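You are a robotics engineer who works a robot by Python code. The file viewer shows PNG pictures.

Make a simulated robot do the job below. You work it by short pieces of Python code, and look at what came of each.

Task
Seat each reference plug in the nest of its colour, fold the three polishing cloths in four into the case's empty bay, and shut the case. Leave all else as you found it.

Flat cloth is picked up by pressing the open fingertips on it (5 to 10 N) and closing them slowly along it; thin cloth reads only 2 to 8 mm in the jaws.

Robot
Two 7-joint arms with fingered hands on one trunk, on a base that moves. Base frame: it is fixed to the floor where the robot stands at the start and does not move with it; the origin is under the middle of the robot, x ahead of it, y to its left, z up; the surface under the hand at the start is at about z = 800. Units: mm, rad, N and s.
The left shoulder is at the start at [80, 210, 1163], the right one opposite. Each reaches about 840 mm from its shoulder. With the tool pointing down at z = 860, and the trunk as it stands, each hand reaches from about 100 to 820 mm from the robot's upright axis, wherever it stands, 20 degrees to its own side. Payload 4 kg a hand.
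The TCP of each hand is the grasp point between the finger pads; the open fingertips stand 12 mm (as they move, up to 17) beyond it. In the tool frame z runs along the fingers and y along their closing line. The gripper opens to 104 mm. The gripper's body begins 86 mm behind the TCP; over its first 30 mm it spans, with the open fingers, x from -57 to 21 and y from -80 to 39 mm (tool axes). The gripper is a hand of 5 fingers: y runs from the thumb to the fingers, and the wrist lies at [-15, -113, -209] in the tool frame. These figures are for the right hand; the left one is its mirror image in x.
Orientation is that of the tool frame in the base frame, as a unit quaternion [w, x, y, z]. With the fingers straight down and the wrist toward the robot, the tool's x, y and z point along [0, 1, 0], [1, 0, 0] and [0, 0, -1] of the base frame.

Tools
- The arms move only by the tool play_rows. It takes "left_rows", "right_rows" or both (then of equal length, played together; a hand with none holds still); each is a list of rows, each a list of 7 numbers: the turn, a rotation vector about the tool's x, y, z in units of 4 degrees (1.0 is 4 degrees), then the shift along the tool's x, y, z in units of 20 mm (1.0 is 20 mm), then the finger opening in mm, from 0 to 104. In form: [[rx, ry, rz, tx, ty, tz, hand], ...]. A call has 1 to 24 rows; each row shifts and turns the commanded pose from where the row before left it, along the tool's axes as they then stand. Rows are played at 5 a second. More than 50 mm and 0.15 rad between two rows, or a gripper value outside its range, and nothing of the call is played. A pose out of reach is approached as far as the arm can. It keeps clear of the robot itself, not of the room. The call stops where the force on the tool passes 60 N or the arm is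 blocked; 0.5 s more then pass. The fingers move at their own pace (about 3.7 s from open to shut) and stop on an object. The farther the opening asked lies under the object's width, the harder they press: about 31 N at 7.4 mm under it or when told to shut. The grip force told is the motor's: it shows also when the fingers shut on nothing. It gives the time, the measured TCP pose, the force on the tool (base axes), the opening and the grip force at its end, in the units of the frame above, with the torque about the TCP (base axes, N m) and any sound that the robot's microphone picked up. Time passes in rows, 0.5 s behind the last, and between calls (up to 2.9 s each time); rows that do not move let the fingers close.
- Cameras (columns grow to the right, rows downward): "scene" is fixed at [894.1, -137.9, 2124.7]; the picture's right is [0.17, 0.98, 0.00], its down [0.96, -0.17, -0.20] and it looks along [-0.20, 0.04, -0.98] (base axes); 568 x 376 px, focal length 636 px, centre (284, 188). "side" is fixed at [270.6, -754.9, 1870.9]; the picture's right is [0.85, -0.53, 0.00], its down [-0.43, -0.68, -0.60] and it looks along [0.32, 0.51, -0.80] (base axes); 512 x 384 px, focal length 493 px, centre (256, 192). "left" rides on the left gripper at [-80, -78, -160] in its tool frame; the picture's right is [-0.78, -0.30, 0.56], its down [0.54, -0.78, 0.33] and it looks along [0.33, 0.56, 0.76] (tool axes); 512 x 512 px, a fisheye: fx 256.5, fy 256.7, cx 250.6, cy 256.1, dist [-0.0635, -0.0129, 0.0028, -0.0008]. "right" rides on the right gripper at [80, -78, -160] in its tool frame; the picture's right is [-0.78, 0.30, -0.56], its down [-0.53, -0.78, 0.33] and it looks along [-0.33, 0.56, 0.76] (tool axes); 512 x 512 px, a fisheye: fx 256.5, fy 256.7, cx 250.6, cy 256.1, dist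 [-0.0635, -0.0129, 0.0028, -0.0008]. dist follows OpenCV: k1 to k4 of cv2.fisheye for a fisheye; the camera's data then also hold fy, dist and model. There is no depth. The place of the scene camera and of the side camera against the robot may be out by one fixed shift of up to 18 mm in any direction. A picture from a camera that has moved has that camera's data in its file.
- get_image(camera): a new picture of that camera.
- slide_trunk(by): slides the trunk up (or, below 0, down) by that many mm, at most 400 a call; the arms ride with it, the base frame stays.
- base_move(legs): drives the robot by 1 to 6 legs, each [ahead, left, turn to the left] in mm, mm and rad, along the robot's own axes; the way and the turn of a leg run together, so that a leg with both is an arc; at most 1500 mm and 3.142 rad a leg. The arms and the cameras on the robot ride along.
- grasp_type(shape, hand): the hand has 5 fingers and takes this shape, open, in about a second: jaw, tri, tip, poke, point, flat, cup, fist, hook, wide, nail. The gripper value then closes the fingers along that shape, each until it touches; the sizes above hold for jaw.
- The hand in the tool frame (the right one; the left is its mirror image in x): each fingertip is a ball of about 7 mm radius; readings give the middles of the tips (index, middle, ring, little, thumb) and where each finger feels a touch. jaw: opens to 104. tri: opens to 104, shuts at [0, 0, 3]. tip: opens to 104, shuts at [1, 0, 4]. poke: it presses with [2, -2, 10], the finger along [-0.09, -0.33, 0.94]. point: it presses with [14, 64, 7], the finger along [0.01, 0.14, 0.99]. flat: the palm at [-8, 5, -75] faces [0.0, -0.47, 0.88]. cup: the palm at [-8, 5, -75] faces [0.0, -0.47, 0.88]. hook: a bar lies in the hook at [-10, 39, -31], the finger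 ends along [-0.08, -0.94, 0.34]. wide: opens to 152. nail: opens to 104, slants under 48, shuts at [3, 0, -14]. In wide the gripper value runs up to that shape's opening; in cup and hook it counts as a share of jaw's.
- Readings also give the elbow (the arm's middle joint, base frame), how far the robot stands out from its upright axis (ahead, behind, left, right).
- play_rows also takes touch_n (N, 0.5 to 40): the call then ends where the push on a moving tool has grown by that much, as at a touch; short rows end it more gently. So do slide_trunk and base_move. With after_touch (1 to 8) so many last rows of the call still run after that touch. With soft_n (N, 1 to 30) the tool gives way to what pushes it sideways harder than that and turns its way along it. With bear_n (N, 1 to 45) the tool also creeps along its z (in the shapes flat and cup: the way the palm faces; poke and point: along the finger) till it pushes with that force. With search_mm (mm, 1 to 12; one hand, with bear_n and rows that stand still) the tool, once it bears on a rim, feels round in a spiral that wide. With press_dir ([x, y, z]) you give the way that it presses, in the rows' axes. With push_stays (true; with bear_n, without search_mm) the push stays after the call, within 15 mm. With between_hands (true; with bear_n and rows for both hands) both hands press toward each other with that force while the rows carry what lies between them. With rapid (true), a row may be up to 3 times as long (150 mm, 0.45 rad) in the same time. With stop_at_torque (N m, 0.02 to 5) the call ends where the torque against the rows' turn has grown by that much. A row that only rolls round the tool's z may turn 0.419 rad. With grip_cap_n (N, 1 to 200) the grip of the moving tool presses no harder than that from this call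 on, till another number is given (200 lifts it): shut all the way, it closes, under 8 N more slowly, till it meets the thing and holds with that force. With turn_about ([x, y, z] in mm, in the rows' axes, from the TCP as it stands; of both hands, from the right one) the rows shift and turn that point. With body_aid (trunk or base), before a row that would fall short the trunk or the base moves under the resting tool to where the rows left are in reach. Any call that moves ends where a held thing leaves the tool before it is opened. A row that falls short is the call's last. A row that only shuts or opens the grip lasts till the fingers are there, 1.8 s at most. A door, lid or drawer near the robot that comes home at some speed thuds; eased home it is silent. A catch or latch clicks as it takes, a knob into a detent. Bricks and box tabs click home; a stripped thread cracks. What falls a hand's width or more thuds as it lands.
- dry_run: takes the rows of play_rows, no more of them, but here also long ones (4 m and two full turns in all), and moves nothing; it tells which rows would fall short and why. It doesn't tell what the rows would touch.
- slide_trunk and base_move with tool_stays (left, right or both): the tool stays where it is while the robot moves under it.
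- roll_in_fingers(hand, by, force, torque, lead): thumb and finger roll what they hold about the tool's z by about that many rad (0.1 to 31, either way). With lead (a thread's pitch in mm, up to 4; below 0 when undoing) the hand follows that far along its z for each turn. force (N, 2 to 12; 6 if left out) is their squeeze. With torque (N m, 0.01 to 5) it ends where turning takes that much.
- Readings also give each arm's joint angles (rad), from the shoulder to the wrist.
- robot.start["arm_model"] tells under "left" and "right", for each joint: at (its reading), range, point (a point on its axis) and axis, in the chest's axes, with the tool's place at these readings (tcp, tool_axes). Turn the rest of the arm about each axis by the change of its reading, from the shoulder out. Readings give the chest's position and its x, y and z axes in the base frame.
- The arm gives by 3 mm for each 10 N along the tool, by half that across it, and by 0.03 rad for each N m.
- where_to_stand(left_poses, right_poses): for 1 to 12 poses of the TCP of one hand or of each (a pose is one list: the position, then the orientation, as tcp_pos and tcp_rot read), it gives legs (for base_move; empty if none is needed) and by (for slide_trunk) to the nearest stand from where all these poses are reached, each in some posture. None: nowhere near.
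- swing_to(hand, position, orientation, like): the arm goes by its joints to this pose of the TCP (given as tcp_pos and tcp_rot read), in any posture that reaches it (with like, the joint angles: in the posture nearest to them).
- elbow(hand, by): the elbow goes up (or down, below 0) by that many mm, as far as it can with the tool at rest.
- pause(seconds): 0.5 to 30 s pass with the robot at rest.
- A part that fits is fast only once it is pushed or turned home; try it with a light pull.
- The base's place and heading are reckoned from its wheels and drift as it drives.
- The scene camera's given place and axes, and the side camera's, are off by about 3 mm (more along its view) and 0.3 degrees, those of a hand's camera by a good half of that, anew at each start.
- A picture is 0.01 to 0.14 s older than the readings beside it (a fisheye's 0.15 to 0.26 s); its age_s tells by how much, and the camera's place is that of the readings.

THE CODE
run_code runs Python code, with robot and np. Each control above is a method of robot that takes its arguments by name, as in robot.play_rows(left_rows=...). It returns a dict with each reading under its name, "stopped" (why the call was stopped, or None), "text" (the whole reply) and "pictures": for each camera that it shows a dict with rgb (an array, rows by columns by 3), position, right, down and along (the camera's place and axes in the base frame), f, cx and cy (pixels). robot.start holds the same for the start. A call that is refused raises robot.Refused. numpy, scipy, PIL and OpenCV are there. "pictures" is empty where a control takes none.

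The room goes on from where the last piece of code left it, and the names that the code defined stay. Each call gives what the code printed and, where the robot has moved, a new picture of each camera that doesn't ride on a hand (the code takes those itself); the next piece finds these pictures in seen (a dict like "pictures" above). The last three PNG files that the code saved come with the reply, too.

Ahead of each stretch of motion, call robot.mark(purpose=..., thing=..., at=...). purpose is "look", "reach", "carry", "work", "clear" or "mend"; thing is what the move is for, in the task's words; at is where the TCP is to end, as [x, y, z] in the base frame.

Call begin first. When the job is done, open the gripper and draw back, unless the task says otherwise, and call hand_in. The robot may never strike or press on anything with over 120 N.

Request:
begin()

```text
The code runs in /workdir/runs/start0.
clock: 0.0
left_tcp_pos: [531.2, 97.3, 1026.1]
left_tcp_rot: [0.001, 0.706, 0.708, 0.001]
left_wrist_force: [0.0, 0.0, 0.0]
left_ft_torque: [0.0, 0.0, 0.0]
left_finger_gap: 103.7
left_grasp_force: 0.1
left_shape: jaw
left_fingertips: [[-6.4, 57.6, 3.1], [11.4, 58.7, 4.1], [27.9, 60.5, 0.1], [43.4, 58.2, -19.6], [0.4, -58.9, 1.3]]
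left_joint angles: [-0.904, 1.169, 0.88, 1.752, -0.86, -1.7, -0.415]
left_elbow: [236.0, -12.0, 1034.0]
right_tcp_pos: [433.5, -256.5, 991.2]
right_tcp_rot: [0.0, 0.707, 0.707, 0.001]
right_wrist_force: [0.0, 0.0, 0.0]
right_ft_torque: [0.0, 0.0, 0.0]
right_finger_gap: 103.7
right_grasp_force: 0.0
right_shape: jaw
right_fingertips: [[5.7, 57.8, 2.6], [-11.5, 59.5, 3.7], [-27.7, 58.5, 0.0], [-43.5, 56.9, -19.6], [0.0, -58.9, 2.3]]
right_joint angles: [1.143, 1.14, -1.114, 2.166, 0.932, -1.707, 0.688]
right_elbow: [175.0, -462.0, 1030.0]
trunk travel left (down, up): [-538.0, 302.0]
robot x, y, heading: [-1.0, -3.9, -0.001]
stands out: [610.0, 270.0, 290.0, 550.0]
chest position: [2.3, -10.4, 1164.1]
chest axes: [[1.0, 0.0, -0.002], [0.0, 1.0, 0.009], [0.002, -0.009, 1.0]]
at 0 s; pictures: scene, side
```

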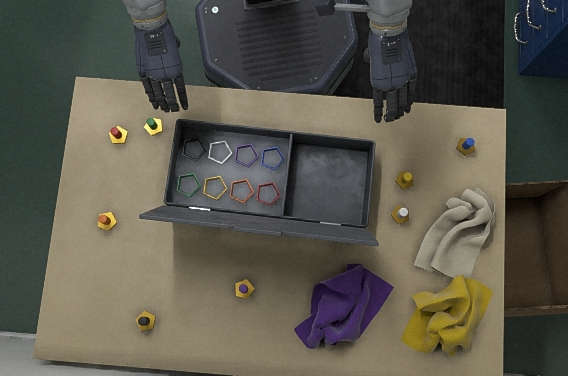

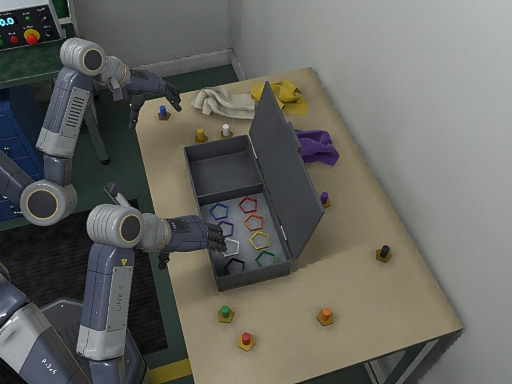

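```python
import numpy as np, cv2, json
from PIL import Image
print(robot.start.keys())
P0=robot.start['pictures']
for k,v in P0.items():
    print(k,{a:(b if a!='rgb' else b.shape) for a,b in v.items()})
def save(rgb,name,scale=1,crop=None):
    im=Image.fromarray(rgb)
    if crop: im=im.crop(crop)
    if scale!=1: im=im.resize((int(im.width*scale),int(im.height*scale)),Image.LANCZOS)
    im.save(name)
save(P0['scene']['rgb'],'scene0.png',3)
save(P0['side']['rgb'],'side0.png',3)
print(robot.start['arm_model'])
L=robot.get_image(camera='left'); R=robot.get_image(camera='right')
print(L.keys())
```

```text
dict_keys(['stopped', 'text', 'clock', 'left_tcp_pos', 'left_tcp_rot', 'left_wrist_force', 'left_ft_torque', 'left_finger_gap', 'left_grasp_force', 'left_shape', 'left_fingertips', 'left_joint angles', 'left_elbow', 'right_tcp_pos', 'right_tcp_rot', 'right_wrist_force', 'right_ft_torque', 'right_finger_gap', 'right_grasp_force', 'right_shape', 'right_fingertips', 'right_joint angles', 'right_elbow', 'trunk travel left (down, up)', 'robot x, y, heading', 'stands out', 'chest position', 'chest axes', 'pictures', 'arm_model'])
scene {'position': array([ 894.1, -137.9, 2124.7]), 'right': array([0.1743, 0.9847, 0.    ]), 'down': array([ 0.9641, -0.1707, -0.2035]), 'along': array([-0.2004,  0.0355, -0.9791]), 'f': 636.2, 'cx': 284.0, 'cy': 188.0, 'age_s': 0.124, 'rgb': (376, 568, 3)}
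right {'position': array([ 355.4, -175.3, 1150.3]), 'right': array([ 0.2948, -0.7773,  0.5559]), 'down': array([-0.7765, -0.5339, -0.3346]), 'along': array([ 0.5568, -0.333 , -0.761 ]), 'f': 256.5, 'cx': 250.6, 'cy': 256.1, 'fy': 256.7, 'dist': array([-0.0635, -0.0129,  0.0028, -0.0008]), 'model': 'fisheye', 'age_s': 0.191, 'rgb': (512, 512, 3)}
left {'position': array([ 454.2,   16.3, 1185.8]), 'right': array([-0.2937, -0.7762, -0.558 ]), 'down': array([-0.7782,  0.5331, -0.332 ]), 'along': array([ 0.5552,  0.3367, -0.7605]), 'f': 256.5, 'cx': 250.6, 'cy': 256.1, 'fy': 256.7, 'dist': array([-0.0635, -0.0129,  0.0028, -0.0008]), 'model': 'fisheye', 'age_s': 0.172, 'rgb': (512, 512, 3)}
side {'position': array([ 270.6, -754.9, 1870.9]), 'right': array([ 0.8458, -0.5335,  0.    ]), 'down': array([-0.427 , -0.677 , -0.5995]), 'along': array([ 0.3198,  0.507 , -0.8004]), 'f': 493.0, 'cx': 256.0, 'cy': 192.0, 'age_s': 0.118, 'rgb': (384, 512, 3)}
{'left': {'at': [-0.90338, 1.1692, 0.87965, 1.75214, -0.86062, -1.69995, -0.41521], 'range': [[-1.8675, 1.8675], [-1.15192, 2.16421], [-2.56563, 2.56563], [0.03491, 2.56563], [-2.86234, 2.86234], [-2.00713, 2.00713], [-3.00197, 3.00197]], 'point': [[77.6, 221.0, 67.3], [77.7, 220.4, -2.7], [129.1, 155.0, -37.2], [233.7, -3.2, -129.4], [281.5, 49.6, -62.1], [412.6, 133.9, 69.5], [455.0, 133.0, 13.9]], 'axis': [[-0.002, 0.009, 1.0], [-0.7854, -0.619, 0.004], [-0.5705, 0.7264, 0.3833], [-0.3156, -0.6247, 0.7142], [-0.6429, -0.4128, -0.6452], [0.3234, -0.9099, 0.2599], [-0.6057, 0.012, 0.7956]], 'slides': [False, False, False, False, False, False, False], 'tcp': [527.2, 115.6, -138.8], 'tool_axes': [[-0.0027, 0.9999, -0.0171], [1.0, 0.0028, 0.0049], [0.0049, -0.0171, -0.9998]]}, 'right': {'at': [1.14354, 1.14057, -1.11352, 2.1663, 0.93148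, -1.70658, 0.68783], 'range': [[-1.8675, 1.8675], [-1.15192, 2.16421], [-2.56563, 2.56563], [0.03491, 2.56563], [-2.86234, 2.86234], [-2.00713, 2.00713], [-3.00197, 3.00197]], 'point': [[77.6, -199.0, 71.0], [77.7, -199.6, 1.0], [111.7, -274.4, -35.8], [173.1, -453.0, -129.7], [207.4, -380.3, -73.5], [314.9, -250.2, 41.0], [357.4, -251.1, -14.6]], 'axis': [[0.002, -0.009, -1.0], [-0.9101, -0.4143, 0.0019], [0.3774, -0.8309, -0.409], [-0.2484, -0.5163, 0.8196], [0.5269, 0.638, 0.5615], [0.5041, -0.7665, 0.3979], [0.6067, -0.0136, -0.7948]], 'slides': [False, False, False, False, False, False, False], 'tcp': [429.7, -238.7, -167.7], 'tool_axes': [[0.0007, 0.9999, -0.0166], [1.0, -0.0006, 0.0061], [0.0061, -0.0166, -0.9998]]}}
dict_keys(['stopped', 'text', 'taken', 'pictures'])
at 0 s; pictures: scene0.png, side0.png
```

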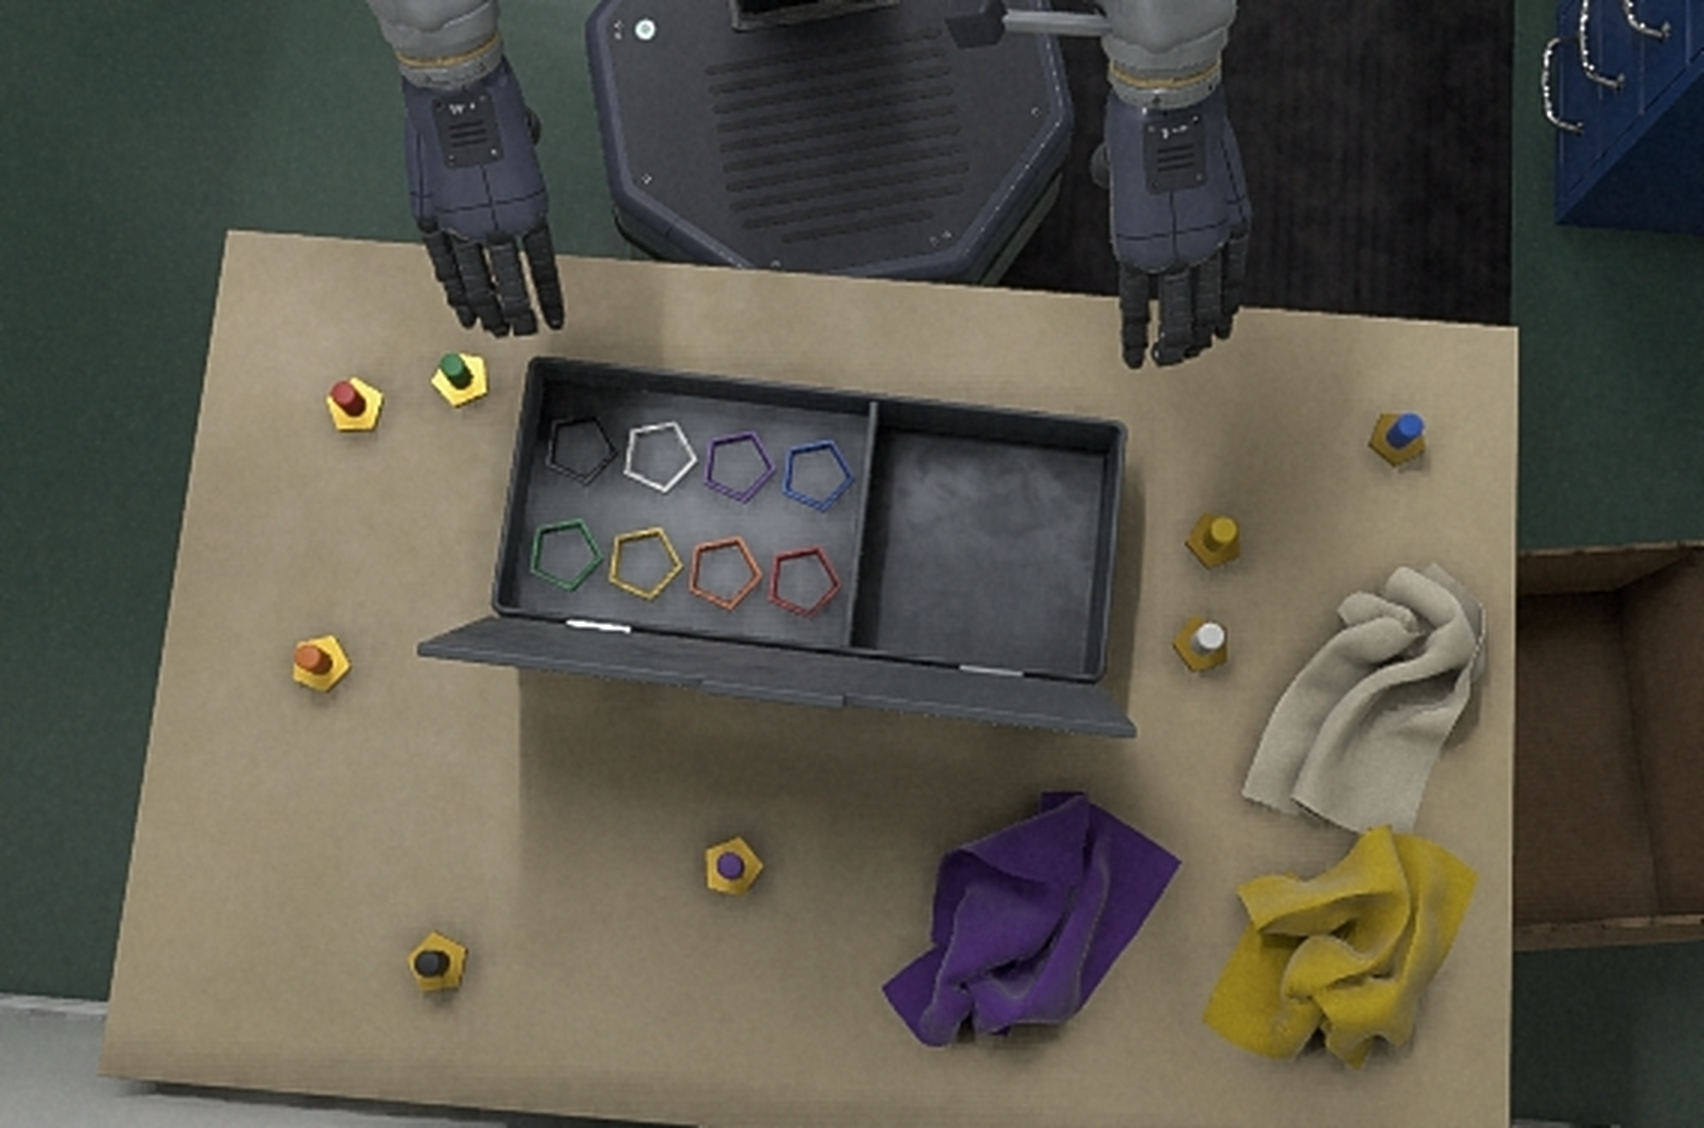

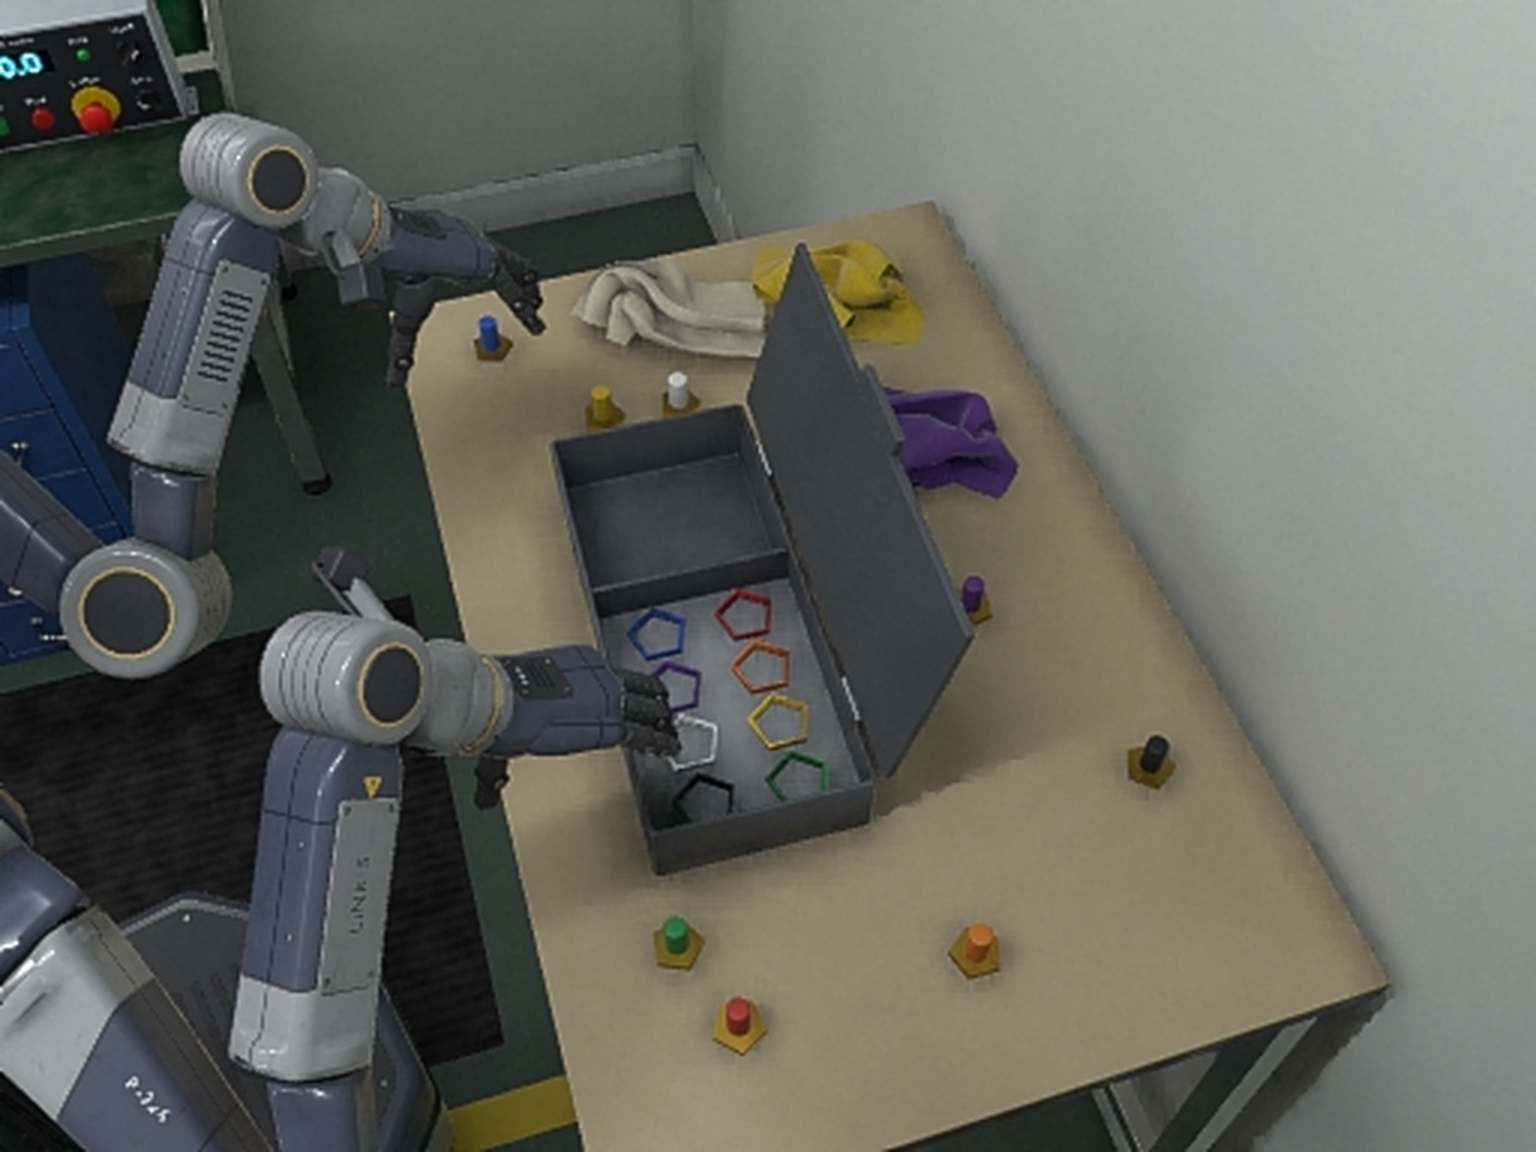

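```python
L0=L['pictures']['left']; R0=R['pictures']['right']
save(L0['rgb'],'L0.png',2.5); save(R0['rgb'],'R0.png',2.5)
print(L['text'],L['taken'])
print([m for m in dir(robot) if not m.startswith('_')])
```

```text
taken 
['Refused', 'start']
at 0 s; pictures: L0.png, R0.png
```

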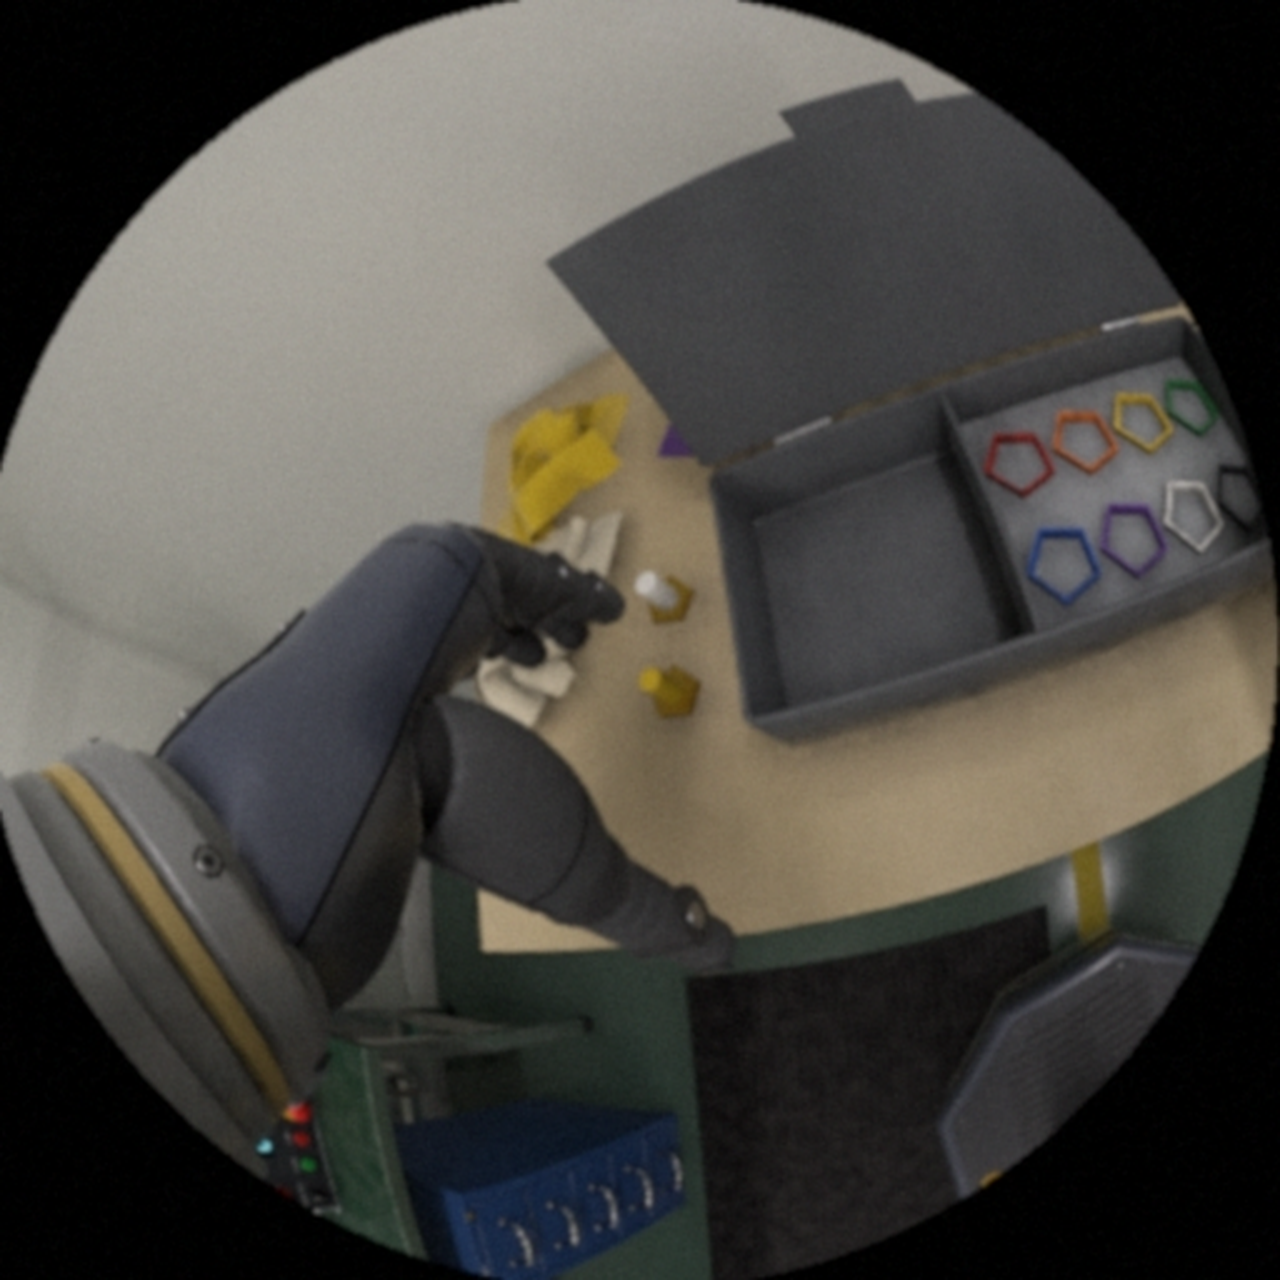

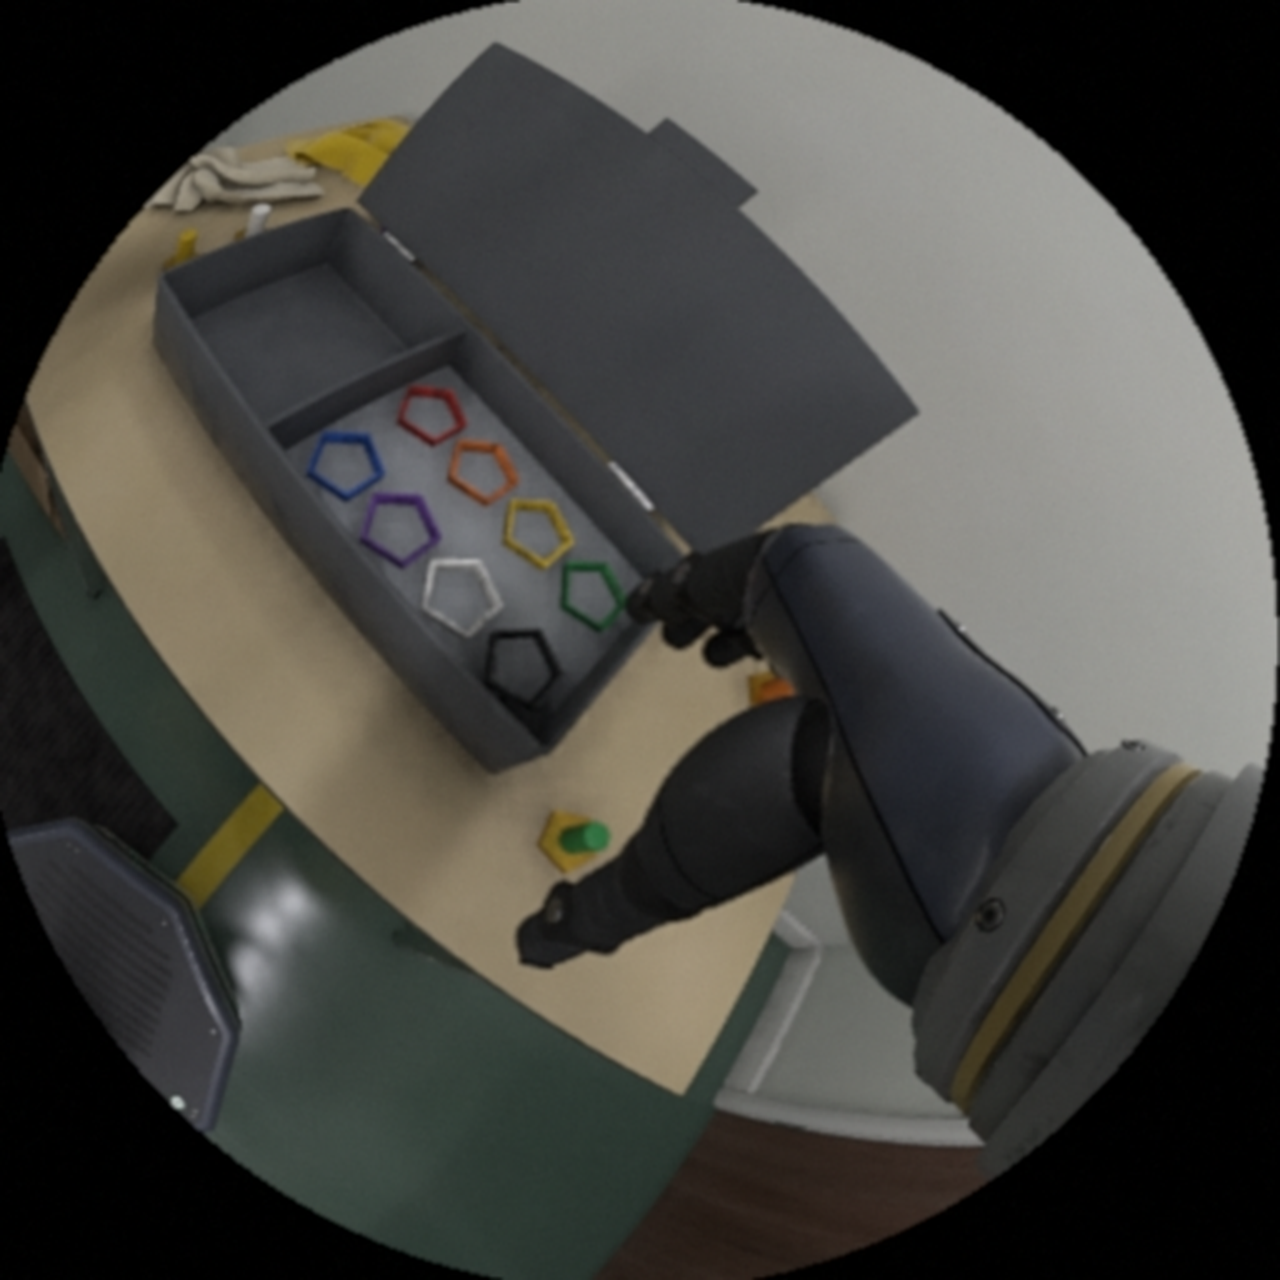

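```python
from scipy.spatial.transform import Rotation as Rot
from scipy.optimize import least_squares
np.set_printoptions(precision=1,suppress=True,linewidth=160)
def camR(c): 
    M=np.array([c['right'],c['down'],c['along']],float)
    u,s,vt=np.linalg.svd(M); return u@vt
def proj(c,P):
    P=np.atleast_2d(np.array(P,float))
    q=(P-np.array(c['position']))@camR(c).T
    if c.get('model')=='fisheye':
        r=np.hypot(q[:,0],q[:,1]); th=np.arctan2(r,q[:,2]); k=c['dist']
        td=th*(1+k[0]*th**2+k[1]*th**4+k[2]*th**6+k[3]*th**8)
        s=td/np.maximum(r,1e-9)
        return np.stack([c['f']*q[:,0]*s+c['cx'],c['fy']*q[:,1]*s+c['cy']],1)
    return np.stack([c['f']*q[:,0]/q[:,2]+c['cx'],c['f']*q[:,1]/q[:,2]+c['cy']],1)
def ray(c,uv):
    uv=np.atleast_2d(np.array(uv,float))
    if c.get('model')=='fisheye':
        x=(uv[:,0]-c['cx'])/c['f']; y=(uv[:,1]-c['cy'])/c['fy']; td=np.hypot(x,y); k=c['dist']; th=td.copy()
        for i in range(20):
            fv=th*(1+k[0]*th**2+k[1]*th**4+k[2]*th**6+k[3]*th**8)-td
            d=1+3*k[0]*th**2+5*k[1]*th**4+7*k[2]*th**6+9*k[3]*th**8
            th=th-fv/d
        s=np.sin(th)/np.maximum(td,1e-9)
        q=np.stack([x*s,y*s,np.cos(th)],1)
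    else:
        q=np.stack([(uv[:,0]-c['cx'])/c['f'],(uv[:,1]-c['cy'])/c['f'],np.ones(len(uv))],1)
        q/=np.linalg.norm(q,axis=1)[:,None]
    return q@camR(c)
def onz(c,uv,z):
    d=ray(c,uv); o=np.array(c['position'],float)
    r=o+d*((z-o[2])/d[:,2])[:,None]
    return r[0] if len(r)==1 else r
def tri(obs):
    A=np.zeros((3,3));b=np.zeros(3)
    for c,uv in obs:
        d=ray(c,uv)[0]; M=np.eye(3)-np.outer(d,d); A+=M; b+=M@np.array(c['position'])
    p=np.linalg.solve(A,b)
    r=least_squares(lambda p:np.concatenate([proj(c,p)[0]-np.array(uv) for c,uv in obs]),p)
    return r.x,r.fun
SC=P0['scene']; SD=P0['side']
def s(u,v,k): return (u/k-0.5+0.5/k*0, v/k-0.5)   # pixel index coords
# try with pixel centre convention unknown
pts={
'blue':dict(sc=(817,475),sd=(657,633),L=(1063,562),R=(346,464)),
'red':dict(sc=(804,580),sd=(745,613),L=(1019,461),R=(432,413)),
'orange':dict(sc=(725,572),sd=(762,666),L=(1085,439),R=(483,470)),
'yellow':dict(sc=(645,563),sd=(779,720),L=(1143,420),R=(538,531)),
'purple':dict(sc=(738,466),L=(1134,539),R=(400,527)),
'white':dict(sc=(659,456),L=(1192,513),R=(461,595)),
'lidTL':dict(sc=(1136,733),sd=(803,244),L=(548,262),R=(496,43)),
'lidTR':dict(sc=(418,653),sd=(972,633),R=(919,411)),
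'caseFL':dict(sc=(1127,424),sd=(553,441),L=(751,722),R=(160,274)),
'caseBL':dict(sc=(1105,681),sd=(744,405),L=(710,478),R=(351,208)),
'caseFR':dict(sc=(530,357),sd=(648,835),R=(545,752)),
'tableFR':dict(sc=(228,230),R=(684,1095)),
'tableFL':dict(sc=(1518,327),L=(481,952)),
'tableBR':dict(sc=(100,1075),sd=(1390,985)),
'whitetop':dict(sc=(1211,637),sd=(678,381),L=(647,583),R=(261,209)),
'yeltop':dict(sc=(1223,531),sd=(601,394),L=(652,682),R=(188,235)),
'greentop':dict(sc=(453,367),sd=(675,926),R=(595,836)),
}
cams=dict(sc=(SC,3),sd=(SD,3),L=(L0,2.5),R=(R0,2.5))
for n,o in pts.items():
    f=lambda ks:[(cams[k][0],(o[k][0]/cams[k][1]-.5,o[k][1]/cams[k][1]-.5)) for k in ks if k in o]
    out=n
    for ks in (['sc','sd'],['L','R']):
        ob=f(ks)
        if len(ob)==2:
            p,r=tri(ob); out+=f'  {ks} {p} {np.abs(r).max():.1f}'
    print(out)
```

```text
blue  ['sc', 'sd'] [ 566.8 -106.   849.9] 0.5  ['L', 'R'] [ 577.6 -103.   836.6] 1.5
red  ['sc', 'sd'] [ 638.8 -127.8  851.3] 1.0  ['L', 'R'] [ 648.5 -124.   839.1] 1.4
orange  ['sc', 'sd'] [ 623.4 -179.8  849. ] 0.9  ['L', 'R'] [ 632.  -175.7  840. ] 1.5
yellow  ['sc', 'sd'] [ 607.5 -232.2  850. ] 0.6  ['L', 'R'] [ 615.7 -227.3  840.9] 1.5
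purple  ['L', 'R'] [ 559.7 -154.2  839.7] 1.0
white  ['L', 'R'] [ 545.5 -206.2  839.9] 1.5
lidTL  ['sc', 'sd'] [ 799.3   38.5 1059.2] 1.5  ['L', 'R'] [ 804.5   40.8 1047.4] 0.9
lidTR  ['sc', 'sd'] [ 683.5 -350.9 1059.2] 0.7
caseFL  ['sc', 'sd'] [579.  103.6 887.1] 1.4  ['L', 'R'] [588.6 102.7 875.1] 1.1
caseBL  ['sc', 'sd'] [747.1  54.2 883.3] 1.9  ['L', 'R'] [757.6  56.2 870.2] 0.6
caseFR  ['sc', 'sd'] [ 461.3 -284.   888.1] 0.3
tableFR
tableFL
tableBR  ['sc', 'sd'] [ 880.4 -647.   810. ] 1.3
whitetop  ['sc', 'sd'] [725.8 135.9 854.6] 1.0  ['L', 'R'] [734.8 138.  843.9] 1.2
yeltop  ['sc', 'sd'] [655.6 159.5 855. ] 0.9  ['L', 'R'] [665.2 162.6 842.1] 0.7
greentop  ['sc', 'sd'] [ 447.9 -342.1  854.6] 0.6
at 0 s; pictures: none, as the robot has not moved
```

```python
def tile(ims,name,cols=4):
    w=max(i.width for i in ims);h=max(i.height for i in ims)
    rows=(len(ims)+cols-1)//cols
    T=Image.new('RGB',(w*cols,h*rows))
    for k,i in enumerate(ims): T.paste(i,((k%cols)*w,(k//cols)*h))
    T.save(name)
def crop(c,uv,r=16,k=12,rs=Image.BICUBIC):
    u,v=int(round(uv[0])),int(round(uv[1]))
    return Image.fromarray(c['rgb']).crop((u-r,v-r,u+r,v+r)).resize((2*r*k,2*r*k),rs)
pl_sc=dict(red=(355,404),green=(460,378),orange=(321,663),black=(438,962),purple=(733,866),white=(1200,642),yellow=(1213,540),blue=(1397,438))
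pl_sd=dict(red=(740,1025),green=(678,945),orange=(975,952),black=(1151,765),purple=(972,603),white=(680,398),yellow=(604,411),blue=(492,345))
tile([crop(SC,np.array(v)/3) for v in pl_sc.values()],'a.png')
tile([crop(SD,np.array(v)/3) for v in pl_sd.values()],'b.png')
tile([crop(R0,(228,336),32,8),crop(L0,(266,258),48,6),crop(R0,(190,212),80,5),crop(L0,(450,195),62,6)],'c.png',2)
```

```text
at 0 s; pictures: a.png, b.png, c.png
```

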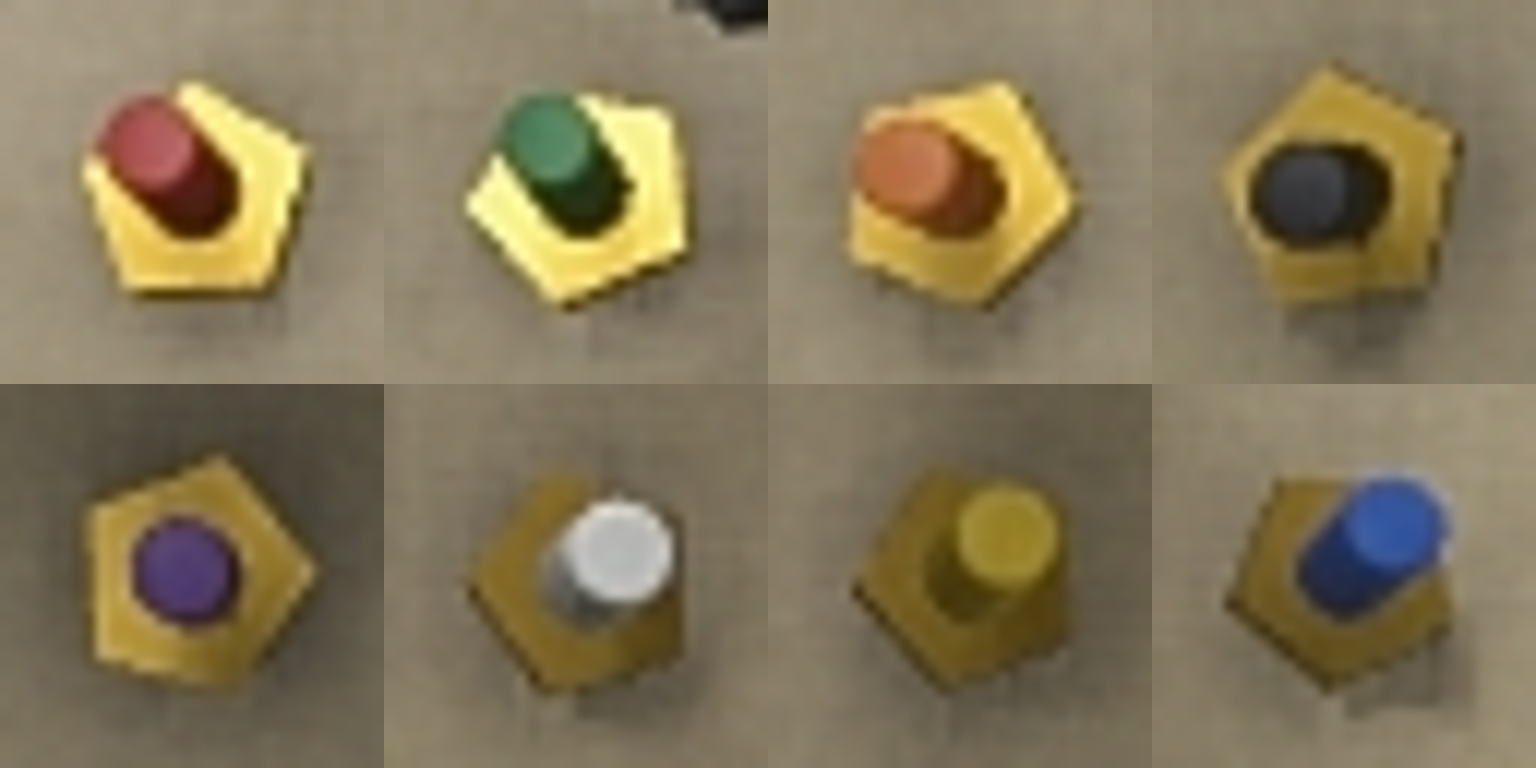

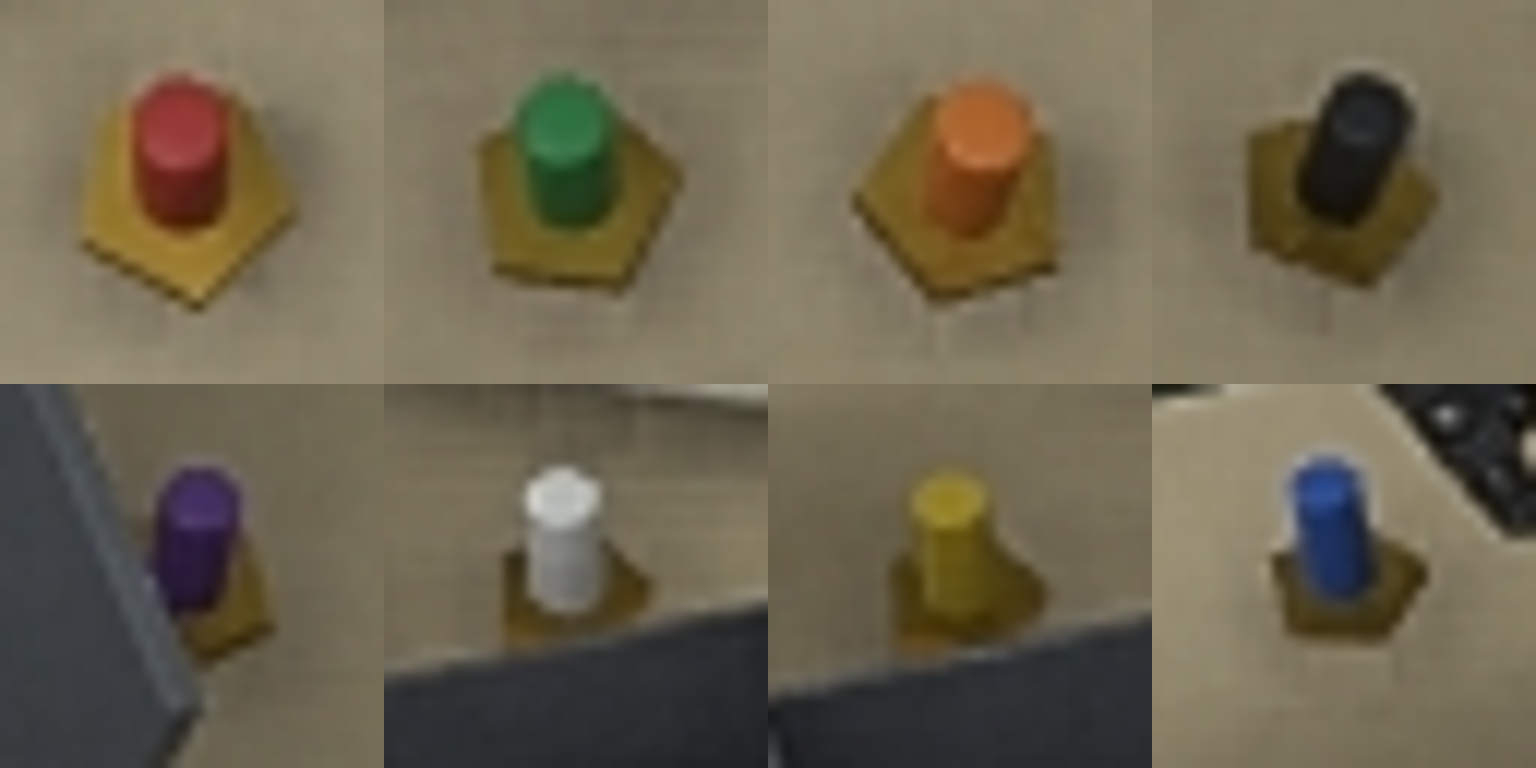

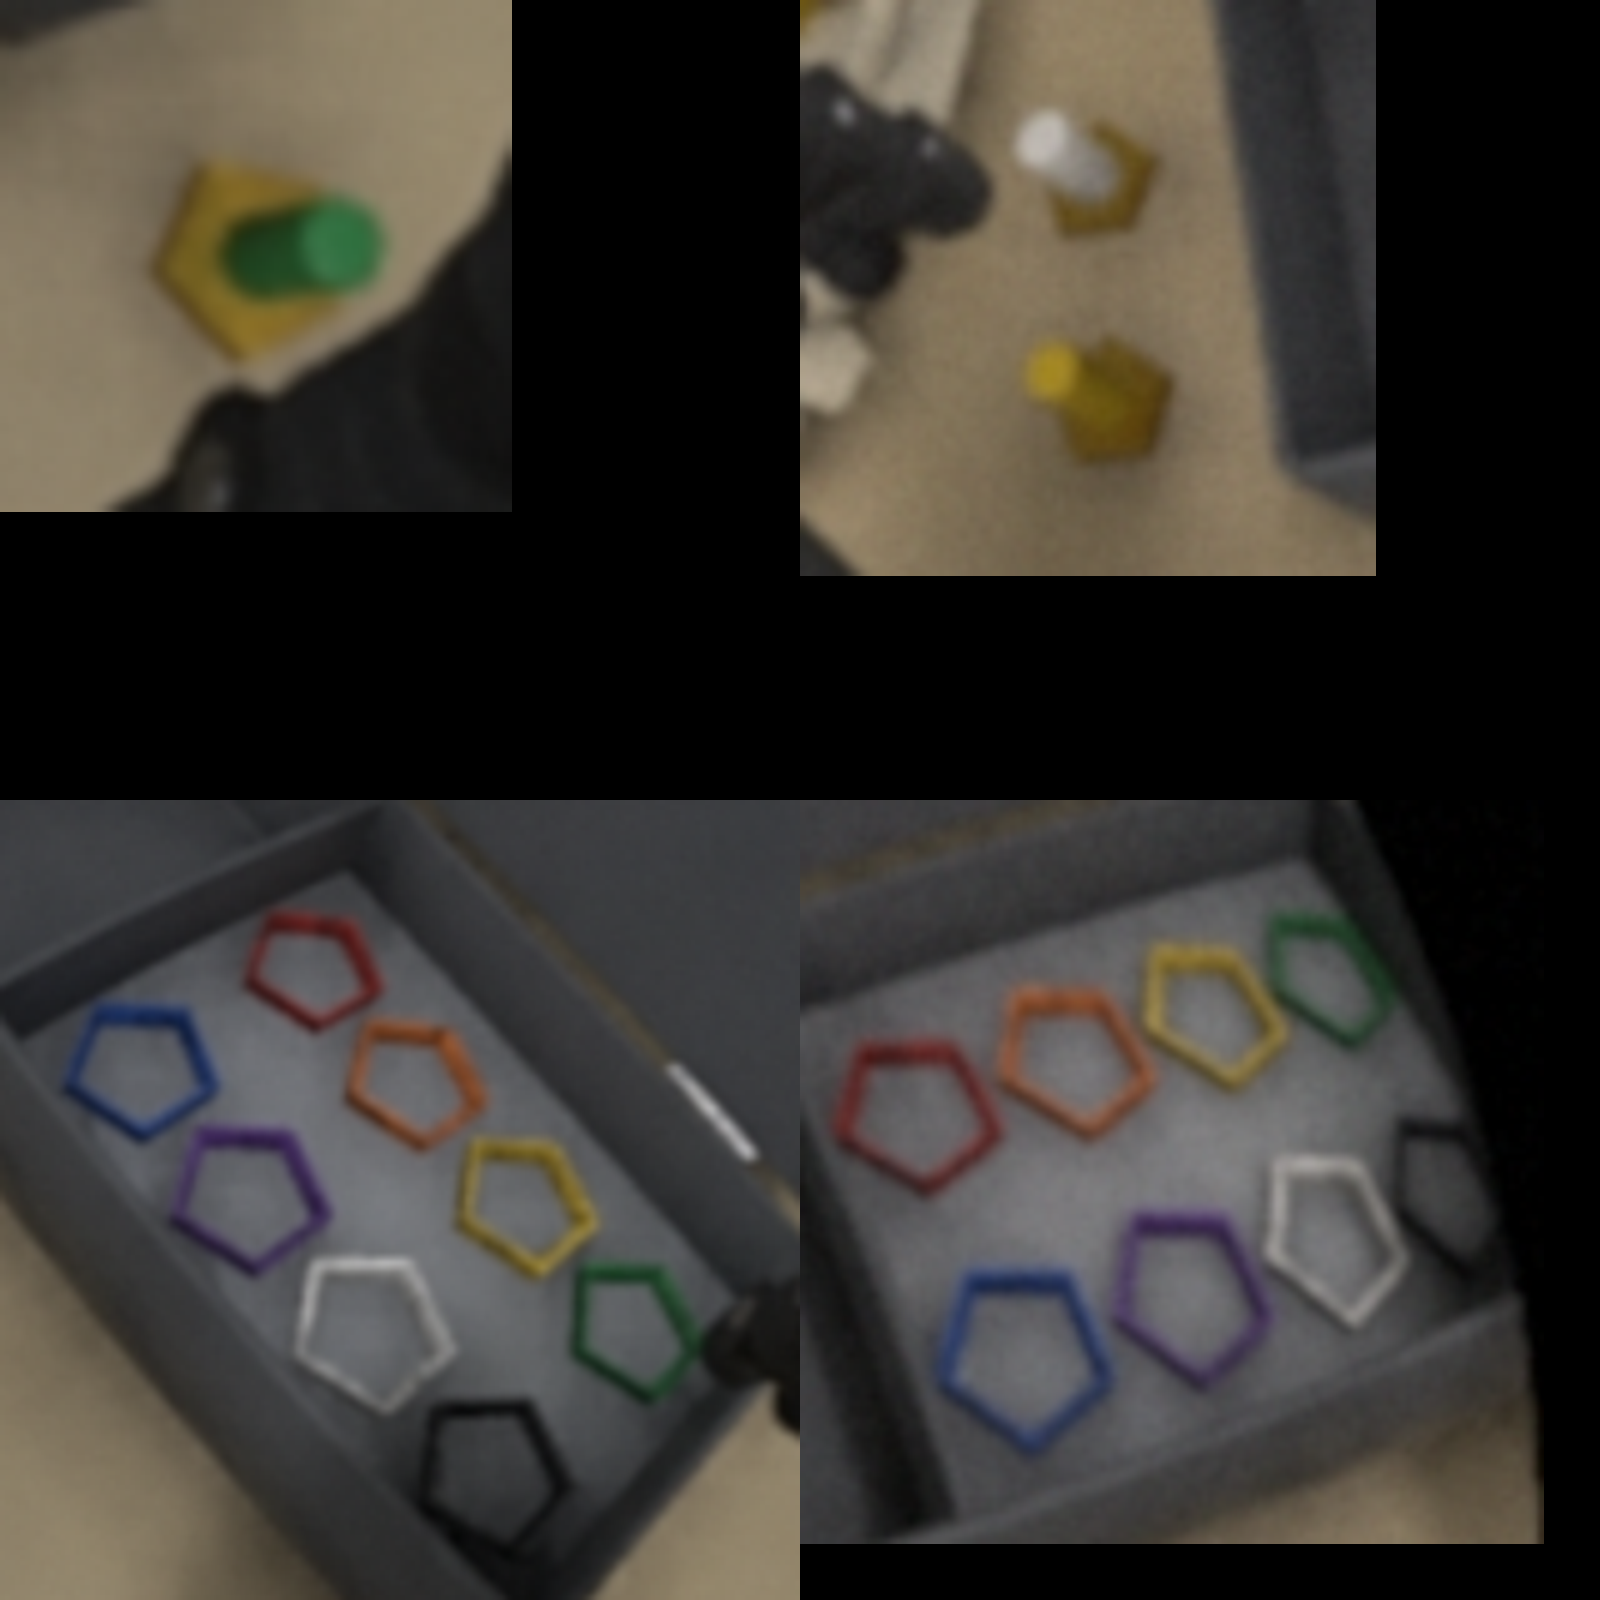

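```python
import time, os
print(os.cpu_count())
from scipy.special import erf
from scipy.spatial import ConvexHull
def pent(x,y,R,yaw,z,n=5):
    a=yaw+np.arange(n)*2*np.pi/n
    return np.stack([x+R*np.cos(a),y+R*np.sin(a),np.full(n,z)],1)
def cov_poly(uv,G,sig,prod=True):
    # convex polygon coverage
    h=ConvexHull(uv); E=h.equations
    d=-(G@E[:,:2].T+E[:,2])
    if prod and len(E)<=5:
        return np.prod(0.5*(1+erf(d/(sig*1.4142))),1)
    return 0.5*(1+erf(d.min(1)/(sig*1.4142)))
def comp(layers):
    # layers bottom->top coverage ; returns visible weights incl. background first
    W=[np.ones_like(layers[0])]
    for a in layers:
        W=[w*(1-a) for w in W]+[a]
    return W
def plug_layers(c,G,sig,x,y,yaw,z0,R,h,r,H,T=None):
    f=(lambda P:proj(c,P)) if T is None else (lambda P:proj(c,T(P)))
    b=f(pent(x,y,R,yaw,z0)); t=f(pent(x,y,R,yaw,z0+h))
    cb=f(pent(x,y,r,0,z0+h,20)); ct=f(pent(x,y,r,0,z0+H,20))
    return comp([cov_poly(np.vstack([b,t]),G,sig),cov_poly(t,G,sig),cov_poly(np.vstack([cb,ct]),G,sig),cov_poly(ct,G,sig)])
def nest_layers(c,G,sig,x,y,yaw,z0,z1,Ri,Ro):
    ob=proj(c,pent(x,y,Ro,yaw,z0)); ot=proj(c,pent(x,y,Ro,yaw,z1))
    ib=proj(c,pent(x,y,Ri,yaw,z0)); it=proj(c,pent(x,y,Ri,yaw,z1))
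    o=cov_poly(np.vstack([ob,ot]),G,sig); top=cov_poly(ot,G,sig); i1=cov_poly(it,G,sig); i2=np.minimum(i1,cov_poly(ib,G,sig))
    return [1-o,np.maximum(o-top,0),top-i1,i1-i2,i2]
def patch(c,hull_uv,m=3,mask=None):
    h=ConvexHull(hull_uv);E=h.equations
    lo=np.maximum(np.floor(hull_uv.min(0)-m-1),0).astype(int); hi=np.minimum(np.ceil(hull_uv.max(0)+m+1),np.array(c['rgb'].shape[1::-1])-1).astype(int)
    U,V=np.meshgrid(np.arange(lo[0],hi[0]+1),np.arange(lo[1],hi[1]+1))
    G=np.stack([U.ravel(),V.ravel()],1).astype(float)
    k=(G@E[:,:2].T+E[:,2]).max(1)<m
    if mask is not None: k&=mask[G[:,1].astype(int),G[:,0].astype(int)]
    G=G[k]; I=c['rgb'][G[:,1].astype(int),G[:,0].astype(int)].astype(float)
    return G,I
def resid(W,G,I,grad,lam=0.05):
    g=(G-G.mean(0))/ (G.std(0).mean()+1e-6)
    cols=list(W)
    for k in grad: cols+= [W[k]*g[:,0],W[k]*g[:,1]]
    A=np.stack(cols,1); Im=I.mean(0)
    co=np.linalg.solve(A.T@A+lam*np.eye(A.shape[1]),A.T@(I-Im))
    return (A@co+Im-I)
def pert(c,d):
    c=dict(c); Rm=Rot.from_rotvec(np.radians(d[3:6])).as_matrix()
    c['position']=np.array(c['position'])+d[:3]
    for k in('right','down','along'): c[k]=Rm@np.array(c[k])
    return c
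# initial nests
shift=np.array([9,3,-11.])
SC1=pert(SC,np.r_[shift,0,0,0]); SD1=pert(SD,np.r_[shift,0,0,0])
n_sc=dict(black=(580,449),white=(659,456),purple=(738,466),blue=(817,475),green=(565,554),yellow=(645,563),orange=(725,572),red=(804,580))
N0={k:onz(SC1,np.array(v)/3-.5,839) for k,v in n_sc.items()}
print(N0)
PL0={k:onz(SC1,np.array(v)/3-.5,803) for k,v in pl_sc.items()}
print(PL0)
for k,v in PL0.items():
    G,I=patch(SC1,proj(SC1,np.vstack([pent(v[0],v[1],21,0,803,12),pent(v[0],v[1],10,0,843,12)])),3)
    best=None
    for y0 in np.radians([0,24,48]):
        r=least_squares(lambda p:resid(plug_layers(SC1,G,0.6,p[0],p[1],p[2],800,p[3],3,p[4],p[5]),G,I,[0,2,3]).ravel(),[v[0],v[1],y0,20,9,42],x_scale=[1,1,.05,1,1,3])
        if best is None or r.cost<best.cost: best=r
    p=best.x; PL0[k]=np.array([p[0],p[1],p[2]%(2*np.pi/5)])
    print(k,p[:2],np.degrees(p[2])%72,p[3:],np.sqrt(np.mean(best.fun**2)))
for k,v in N0.items():
    G,I=patch(SC1,proj(SC1,pent(v[0],v[1],25,0,839,12)),1.5)
    best=None
    for y0 in np.radians([0,24,48]):
        r=least_squares(lambda p:resid(nest_layers(SC1,G,0.6,p[0],p[1],p[2],836,841,p[3],p[4]),G,I,[0]).ravel(),[v[0],v[1],y0,21,25],x_scale=[1,1,.05,1,1])
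        if best is None or r.cost<best.cost: best=r
    p=best.x; N0[k]=np.array([p[0],p[1],p[2]%(2*np.pi/5)])
    print(k,p[:2],np.degrees(p[2])%72,p[3:],np.sqrt(np.mean(best.fun**2)))
```

```text
2
{'black': array([ 528.3, -260.4,  839. ]), 'white': array([ 542.8, -207.5,  839. ]), 'purple': array([ 559.3, -154.9,  839. ]), 'blue': array([ 575.1, -102.4,  839. ]), 'green': array([ 600. , -281.3,  839. ]), 'yellow': array([ 615.7, -228.5,  839. ]), 'orange': array([ 631.4, -175.7,  839. ]), 'red': array([ 646.3, -123.7,  839. ])}
{'red': array([ 456.8, -417.3,  803. ]), 'green': array([ 450.7, -340.9,  803. ]), 'orange': array([ 638.5, -463.4,  803. ]), 'black': array([ 854.3, -410. ,  803. ]), 'purple': array([ 825.8, -204.3,  803. ]), 'white': array([730.4, 140.5, 803. ]), 'yellow': array([660.9, 164.8, 803. ]), 'blue': array([611. , 309.4, 803. ])}
red [ 458.2 -417.6] 30.030365432566143 [22.2  8.2 32.6] 12.875833847215459
green [ 451.1 -340.2] 50.31306524121108 [22.2  8.2 33.6] 13.074746447314626
orange [ 638.8 -464.2] 2.8717695073296006 [22.2  8.5 32.5] 12.3497601749101
black [ 855.4 -410.6] 34.9300408630836 [22.1  8.4 29.6] 10.699399272382443
purple [ 827.  -204.7] 10.960229777451673 [22.2  7.9 34.1] 10.288440399457935
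white [732.2 141.5] 41.97338251452657 [20.4  8.3 37.1] 8.718155077746486
yellow [661.6 165.8] 47.230450642808776 [20.3  8.5 37.2] 6.1407297522478554
blue [611.6 309.7] 54.53106122484092 [20.3  8.  35.3] 8.216155853426011
black [ 528.3 -259.1] 1.341127040635865 [22.7 21.5] 10.268162956756068
white [ 543.3 -207.3] 0.8827356211169501 [23.8 26.2] 15.099589985928432
purple [ 558.9 -154.9] 1.3664721276900027 [22.5 27.1] 10.834043795881106
blue [ 575.  -102.6] 0.9435213685124545 [22.4 22.9] 10.984305679283514
green [ 599.8 -281.3] 0.9946446483329314 [22.2 27.2] 11.68886188822724
yellow [ 615.9 -228.8] 1.4748288742338076 [23.2 26.7] 13.856431817592483
orange [ 631.6 -176.7] 1.2970954655067253 [22.  23.6] 13.024492937730754
red [ 647.1 -124.2] 1.0917104489432603 [22.4 23. ] 9.254832372303424
at 0 s; pictures: none, as the robot has not moved
```

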